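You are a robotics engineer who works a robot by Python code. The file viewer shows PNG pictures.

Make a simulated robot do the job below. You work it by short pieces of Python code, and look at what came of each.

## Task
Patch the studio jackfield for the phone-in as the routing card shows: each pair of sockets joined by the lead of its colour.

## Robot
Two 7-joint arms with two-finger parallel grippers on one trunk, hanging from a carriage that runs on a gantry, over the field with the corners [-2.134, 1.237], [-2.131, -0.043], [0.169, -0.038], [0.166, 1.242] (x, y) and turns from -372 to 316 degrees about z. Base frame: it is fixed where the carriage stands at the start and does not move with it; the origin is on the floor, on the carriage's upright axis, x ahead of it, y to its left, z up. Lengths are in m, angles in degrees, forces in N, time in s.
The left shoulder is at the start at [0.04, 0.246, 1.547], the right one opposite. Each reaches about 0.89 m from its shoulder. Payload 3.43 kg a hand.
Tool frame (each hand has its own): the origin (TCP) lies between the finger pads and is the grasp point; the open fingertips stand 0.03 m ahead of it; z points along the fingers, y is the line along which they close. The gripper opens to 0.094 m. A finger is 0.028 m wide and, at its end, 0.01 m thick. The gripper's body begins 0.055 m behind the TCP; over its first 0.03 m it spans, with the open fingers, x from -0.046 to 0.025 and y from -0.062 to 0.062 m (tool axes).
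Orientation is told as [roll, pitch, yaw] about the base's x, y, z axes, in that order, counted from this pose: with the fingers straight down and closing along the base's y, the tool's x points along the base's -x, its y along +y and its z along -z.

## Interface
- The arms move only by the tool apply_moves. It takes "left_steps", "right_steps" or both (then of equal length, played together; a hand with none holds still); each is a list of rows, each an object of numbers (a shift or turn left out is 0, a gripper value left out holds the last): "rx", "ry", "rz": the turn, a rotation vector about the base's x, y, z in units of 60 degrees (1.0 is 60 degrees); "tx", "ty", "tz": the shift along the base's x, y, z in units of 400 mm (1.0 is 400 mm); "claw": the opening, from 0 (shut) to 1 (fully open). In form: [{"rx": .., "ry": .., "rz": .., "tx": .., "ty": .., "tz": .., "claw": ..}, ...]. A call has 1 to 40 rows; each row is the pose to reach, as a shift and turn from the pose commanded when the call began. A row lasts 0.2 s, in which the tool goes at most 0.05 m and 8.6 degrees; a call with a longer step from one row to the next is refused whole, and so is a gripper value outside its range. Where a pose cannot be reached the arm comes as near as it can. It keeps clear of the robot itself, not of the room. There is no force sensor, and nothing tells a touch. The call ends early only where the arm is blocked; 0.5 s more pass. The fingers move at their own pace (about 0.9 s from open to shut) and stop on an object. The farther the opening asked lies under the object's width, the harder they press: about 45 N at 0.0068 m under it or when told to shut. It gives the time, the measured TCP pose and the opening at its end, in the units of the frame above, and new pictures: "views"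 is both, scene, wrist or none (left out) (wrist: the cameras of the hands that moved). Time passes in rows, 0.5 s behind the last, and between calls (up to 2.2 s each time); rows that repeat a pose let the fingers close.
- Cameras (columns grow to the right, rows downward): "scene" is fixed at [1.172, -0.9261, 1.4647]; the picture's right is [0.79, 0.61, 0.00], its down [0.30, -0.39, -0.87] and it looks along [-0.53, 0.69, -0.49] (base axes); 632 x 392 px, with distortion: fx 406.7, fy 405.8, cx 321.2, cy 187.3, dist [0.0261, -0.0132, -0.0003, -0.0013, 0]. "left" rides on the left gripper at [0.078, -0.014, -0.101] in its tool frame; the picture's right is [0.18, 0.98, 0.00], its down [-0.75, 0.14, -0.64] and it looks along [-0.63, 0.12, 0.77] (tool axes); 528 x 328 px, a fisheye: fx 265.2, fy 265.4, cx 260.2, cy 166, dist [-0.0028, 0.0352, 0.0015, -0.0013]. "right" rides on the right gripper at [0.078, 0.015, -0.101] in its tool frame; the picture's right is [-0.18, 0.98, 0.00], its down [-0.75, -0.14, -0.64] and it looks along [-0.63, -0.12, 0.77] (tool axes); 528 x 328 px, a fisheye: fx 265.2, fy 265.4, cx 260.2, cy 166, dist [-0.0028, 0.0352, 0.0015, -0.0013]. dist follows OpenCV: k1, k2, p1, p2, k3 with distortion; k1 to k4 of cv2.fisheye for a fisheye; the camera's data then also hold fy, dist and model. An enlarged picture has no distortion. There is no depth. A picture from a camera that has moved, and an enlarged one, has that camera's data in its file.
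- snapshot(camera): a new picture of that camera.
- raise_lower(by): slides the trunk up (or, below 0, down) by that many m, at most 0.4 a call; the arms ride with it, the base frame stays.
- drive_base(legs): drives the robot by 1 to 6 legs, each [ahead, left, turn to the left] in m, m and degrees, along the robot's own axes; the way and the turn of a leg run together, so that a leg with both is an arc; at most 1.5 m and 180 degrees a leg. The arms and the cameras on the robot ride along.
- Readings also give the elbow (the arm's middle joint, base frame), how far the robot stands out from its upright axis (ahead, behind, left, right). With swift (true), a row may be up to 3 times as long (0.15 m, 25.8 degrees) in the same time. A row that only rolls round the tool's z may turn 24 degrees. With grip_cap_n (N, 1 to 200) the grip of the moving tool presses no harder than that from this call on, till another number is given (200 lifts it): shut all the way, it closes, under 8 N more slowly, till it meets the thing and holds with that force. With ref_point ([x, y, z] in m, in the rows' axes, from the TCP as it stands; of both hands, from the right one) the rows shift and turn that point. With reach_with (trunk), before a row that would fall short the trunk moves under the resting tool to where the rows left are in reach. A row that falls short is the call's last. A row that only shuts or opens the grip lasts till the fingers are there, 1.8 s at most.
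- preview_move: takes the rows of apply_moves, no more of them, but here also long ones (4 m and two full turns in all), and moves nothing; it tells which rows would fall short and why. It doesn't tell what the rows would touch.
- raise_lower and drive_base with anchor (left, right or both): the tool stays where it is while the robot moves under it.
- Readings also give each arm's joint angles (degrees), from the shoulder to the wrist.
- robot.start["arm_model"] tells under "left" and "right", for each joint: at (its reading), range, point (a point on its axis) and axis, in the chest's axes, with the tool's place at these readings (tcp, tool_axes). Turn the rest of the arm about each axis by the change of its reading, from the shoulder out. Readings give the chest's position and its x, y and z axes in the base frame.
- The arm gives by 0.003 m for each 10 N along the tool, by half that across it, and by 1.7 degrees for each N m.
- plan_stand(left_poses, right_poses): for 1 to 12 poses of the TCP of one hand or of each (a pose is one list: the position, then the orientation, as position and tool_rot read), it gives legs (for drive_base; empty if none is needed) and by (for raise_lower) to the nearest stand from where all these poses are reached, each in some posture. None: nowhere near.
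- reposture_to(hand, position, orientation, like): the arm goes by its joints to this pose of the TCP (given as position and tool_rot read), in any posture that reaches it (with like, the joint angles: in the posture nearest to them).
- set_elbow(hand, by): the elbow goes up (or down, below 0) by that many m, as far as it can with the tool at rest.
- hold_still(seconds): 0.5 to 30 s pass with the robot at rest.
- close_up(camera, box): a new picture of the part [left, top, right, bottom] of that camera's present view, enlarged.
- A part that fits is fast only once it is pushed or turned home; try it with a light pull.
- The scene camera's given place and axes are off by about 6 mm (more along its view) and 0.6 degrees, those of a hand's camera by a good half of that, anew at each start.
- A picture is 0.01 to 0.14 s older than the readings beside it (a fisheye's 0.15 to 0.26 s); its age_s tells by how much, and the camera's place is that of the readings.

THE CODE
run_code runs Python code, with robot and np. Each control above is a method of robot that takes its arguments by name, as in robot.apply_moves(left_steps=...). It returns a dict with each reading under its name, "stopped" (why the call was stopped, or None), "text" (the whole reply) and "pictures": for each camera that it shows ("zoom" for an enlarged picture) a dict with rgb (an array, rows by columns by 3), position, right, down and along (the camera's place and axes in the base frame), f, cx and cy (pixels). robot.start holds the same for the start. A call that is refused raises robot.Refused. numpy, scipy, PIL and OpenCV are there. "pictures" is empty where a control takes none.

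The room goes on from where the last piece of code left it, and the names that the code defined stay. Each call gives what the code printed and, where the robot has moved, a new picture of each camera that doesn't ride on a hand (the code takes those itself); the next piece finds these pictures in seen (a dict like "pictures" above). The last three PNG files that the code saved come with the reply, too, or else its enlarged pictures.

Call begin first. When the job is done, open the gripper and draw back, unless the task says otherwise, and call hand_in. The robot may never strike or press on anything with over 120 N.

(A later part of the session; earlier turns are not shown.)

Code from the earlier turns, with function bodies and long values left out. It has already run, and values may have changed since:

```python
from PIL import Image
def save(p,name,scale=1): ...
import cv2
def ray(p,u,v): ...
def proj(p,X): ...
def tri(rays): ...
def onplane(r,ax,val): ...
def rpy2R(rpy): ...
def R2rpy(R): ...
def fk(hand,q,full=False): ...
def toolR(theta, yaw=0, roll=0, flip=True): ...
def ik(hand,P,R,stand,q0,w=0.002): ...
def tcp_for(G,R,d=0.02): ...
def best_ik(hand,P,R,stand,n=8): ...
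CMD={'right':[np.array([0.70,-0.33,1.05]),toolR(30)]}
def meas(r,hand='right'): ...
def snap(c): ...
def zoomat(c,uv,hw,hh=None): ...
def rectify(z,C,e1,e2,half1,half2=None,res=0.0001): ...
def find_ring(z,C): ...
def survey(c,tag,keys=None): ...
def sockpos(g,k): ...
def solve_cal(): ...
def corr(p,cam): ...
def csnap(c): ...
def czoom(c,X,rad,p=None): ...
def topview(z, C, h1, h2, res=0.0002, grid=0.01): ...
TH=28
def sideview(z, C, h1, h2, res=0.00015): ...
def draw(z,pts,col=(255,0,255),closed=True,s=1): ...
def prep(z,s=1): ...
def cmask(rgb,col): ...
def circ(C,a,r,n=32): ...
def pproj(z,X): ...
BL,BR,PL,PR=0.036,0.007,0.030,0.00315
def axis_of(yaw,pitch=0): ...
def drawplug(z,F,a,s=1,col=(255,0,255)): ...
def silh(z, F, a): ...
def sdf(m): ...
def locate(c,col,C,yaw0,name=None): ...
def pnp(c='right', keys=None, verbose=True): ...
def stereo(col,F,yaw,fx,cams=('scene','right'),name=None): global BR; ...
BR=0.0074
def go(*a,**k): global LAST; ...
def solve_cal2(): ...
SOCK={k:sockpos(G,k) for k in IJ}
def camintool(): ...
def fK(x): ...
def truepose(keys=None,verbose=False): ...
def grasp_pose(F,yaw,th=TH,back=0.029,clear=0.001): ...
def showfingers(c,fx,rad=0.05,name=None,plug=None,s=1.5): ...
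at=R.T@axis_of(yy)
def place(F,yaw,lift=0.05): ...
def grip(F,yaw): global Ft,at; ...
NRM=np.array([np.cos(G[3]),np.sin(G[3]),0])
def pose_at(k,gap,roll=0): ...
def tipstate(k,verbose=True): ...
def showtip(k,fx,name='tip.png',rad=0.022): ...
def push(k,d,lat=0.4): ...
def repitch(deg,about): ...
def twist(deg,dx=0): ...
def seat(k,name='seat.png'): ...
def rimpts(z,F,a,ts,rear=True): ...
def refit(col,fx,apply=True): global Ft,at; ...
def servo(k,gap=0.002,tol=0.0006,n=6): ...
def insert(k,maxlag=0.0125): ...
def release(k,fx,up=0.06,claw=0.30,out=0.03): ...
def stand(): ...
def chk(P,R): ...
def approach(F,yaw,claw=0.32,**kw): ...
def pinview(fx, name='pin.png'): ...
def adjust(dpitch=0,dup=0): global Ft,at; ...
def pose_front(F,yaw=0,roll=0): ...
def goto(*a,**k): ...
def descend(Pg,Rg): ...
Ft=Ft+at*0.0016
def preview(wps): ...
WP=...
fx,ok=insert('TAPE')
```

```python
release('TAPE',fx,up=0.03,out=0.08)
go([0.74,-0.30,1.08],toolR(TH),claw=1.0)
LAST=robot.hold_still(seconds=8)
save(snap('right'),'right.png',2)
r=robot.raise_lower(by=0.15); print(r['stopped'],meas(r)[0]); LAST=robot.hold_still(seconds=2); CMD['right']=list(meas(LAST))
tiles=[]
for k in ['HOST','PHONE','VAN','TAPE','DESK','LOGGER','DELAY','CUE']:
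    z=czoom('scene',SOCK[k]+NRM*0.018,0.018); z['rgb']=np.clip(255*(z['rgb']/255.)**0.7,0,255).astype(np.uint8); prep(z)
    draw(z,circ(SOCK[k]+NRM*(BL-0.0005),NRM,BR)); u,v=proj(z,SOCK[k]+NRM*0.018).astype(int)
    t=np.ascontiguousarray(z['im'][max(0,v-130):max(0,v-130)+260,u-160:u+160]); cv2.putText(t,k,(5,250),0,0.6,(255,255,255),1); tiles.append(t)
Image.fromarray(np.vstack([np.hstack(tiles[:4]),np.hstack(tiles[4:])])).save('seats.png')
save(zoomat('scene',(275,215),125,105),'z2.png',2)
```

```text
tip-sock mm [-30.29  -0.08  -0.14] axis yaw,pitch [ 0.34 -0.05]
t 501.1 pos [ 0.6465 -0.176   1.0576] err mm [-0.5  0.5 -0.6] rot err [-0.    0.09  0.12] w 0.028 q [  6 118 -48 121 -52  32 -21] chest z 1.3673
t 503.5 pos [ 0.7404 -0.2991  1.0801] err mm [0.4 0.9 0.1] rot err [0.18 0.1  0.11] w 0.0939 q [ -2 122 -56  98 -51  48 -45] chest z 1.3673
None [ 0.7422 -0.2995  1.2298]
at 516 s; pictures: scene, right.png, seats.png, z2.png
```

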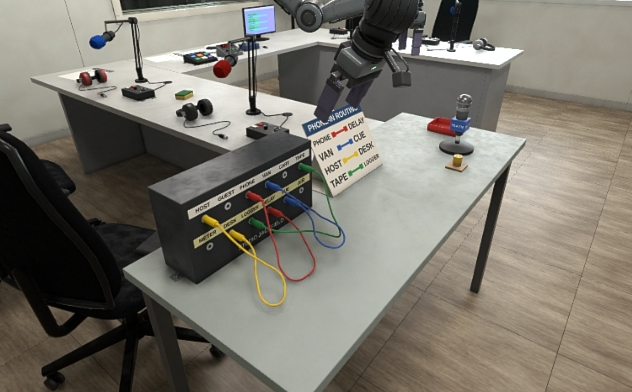

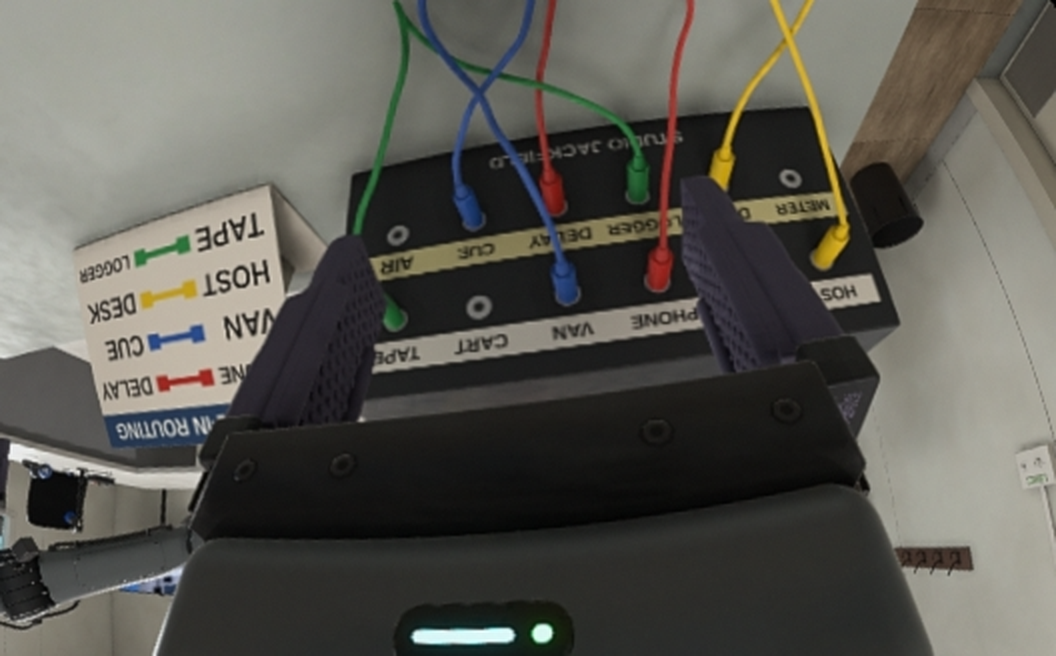

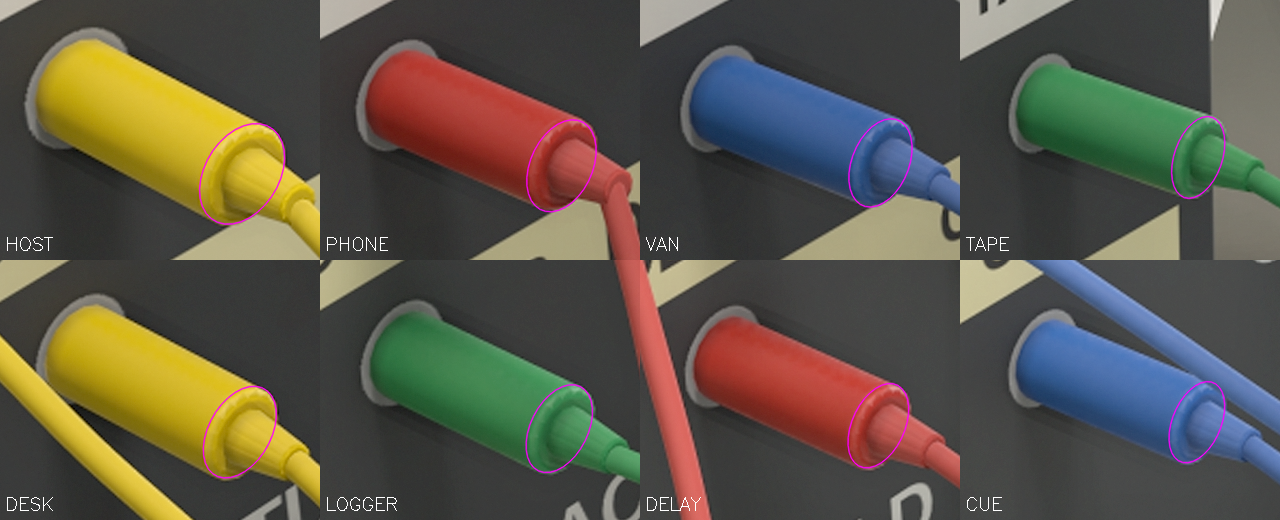

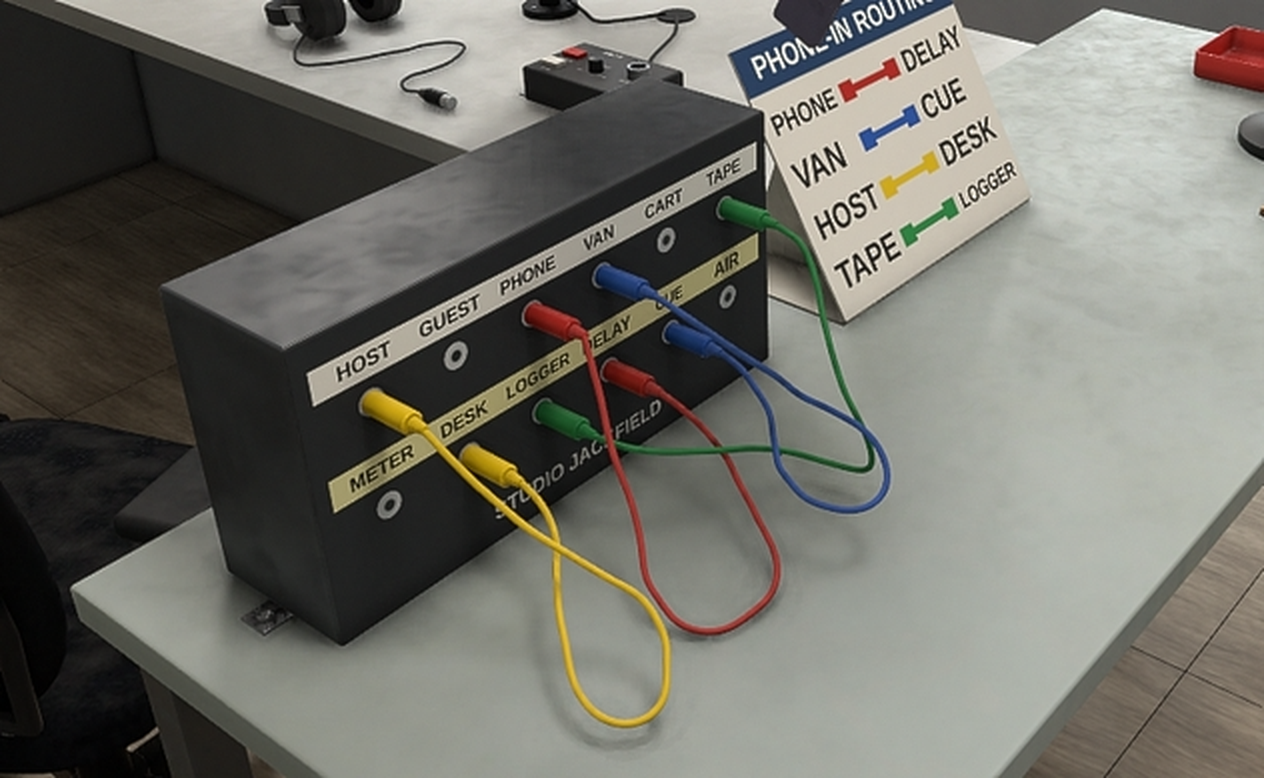

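Request:
hand_in()

```text
Handed in.
```

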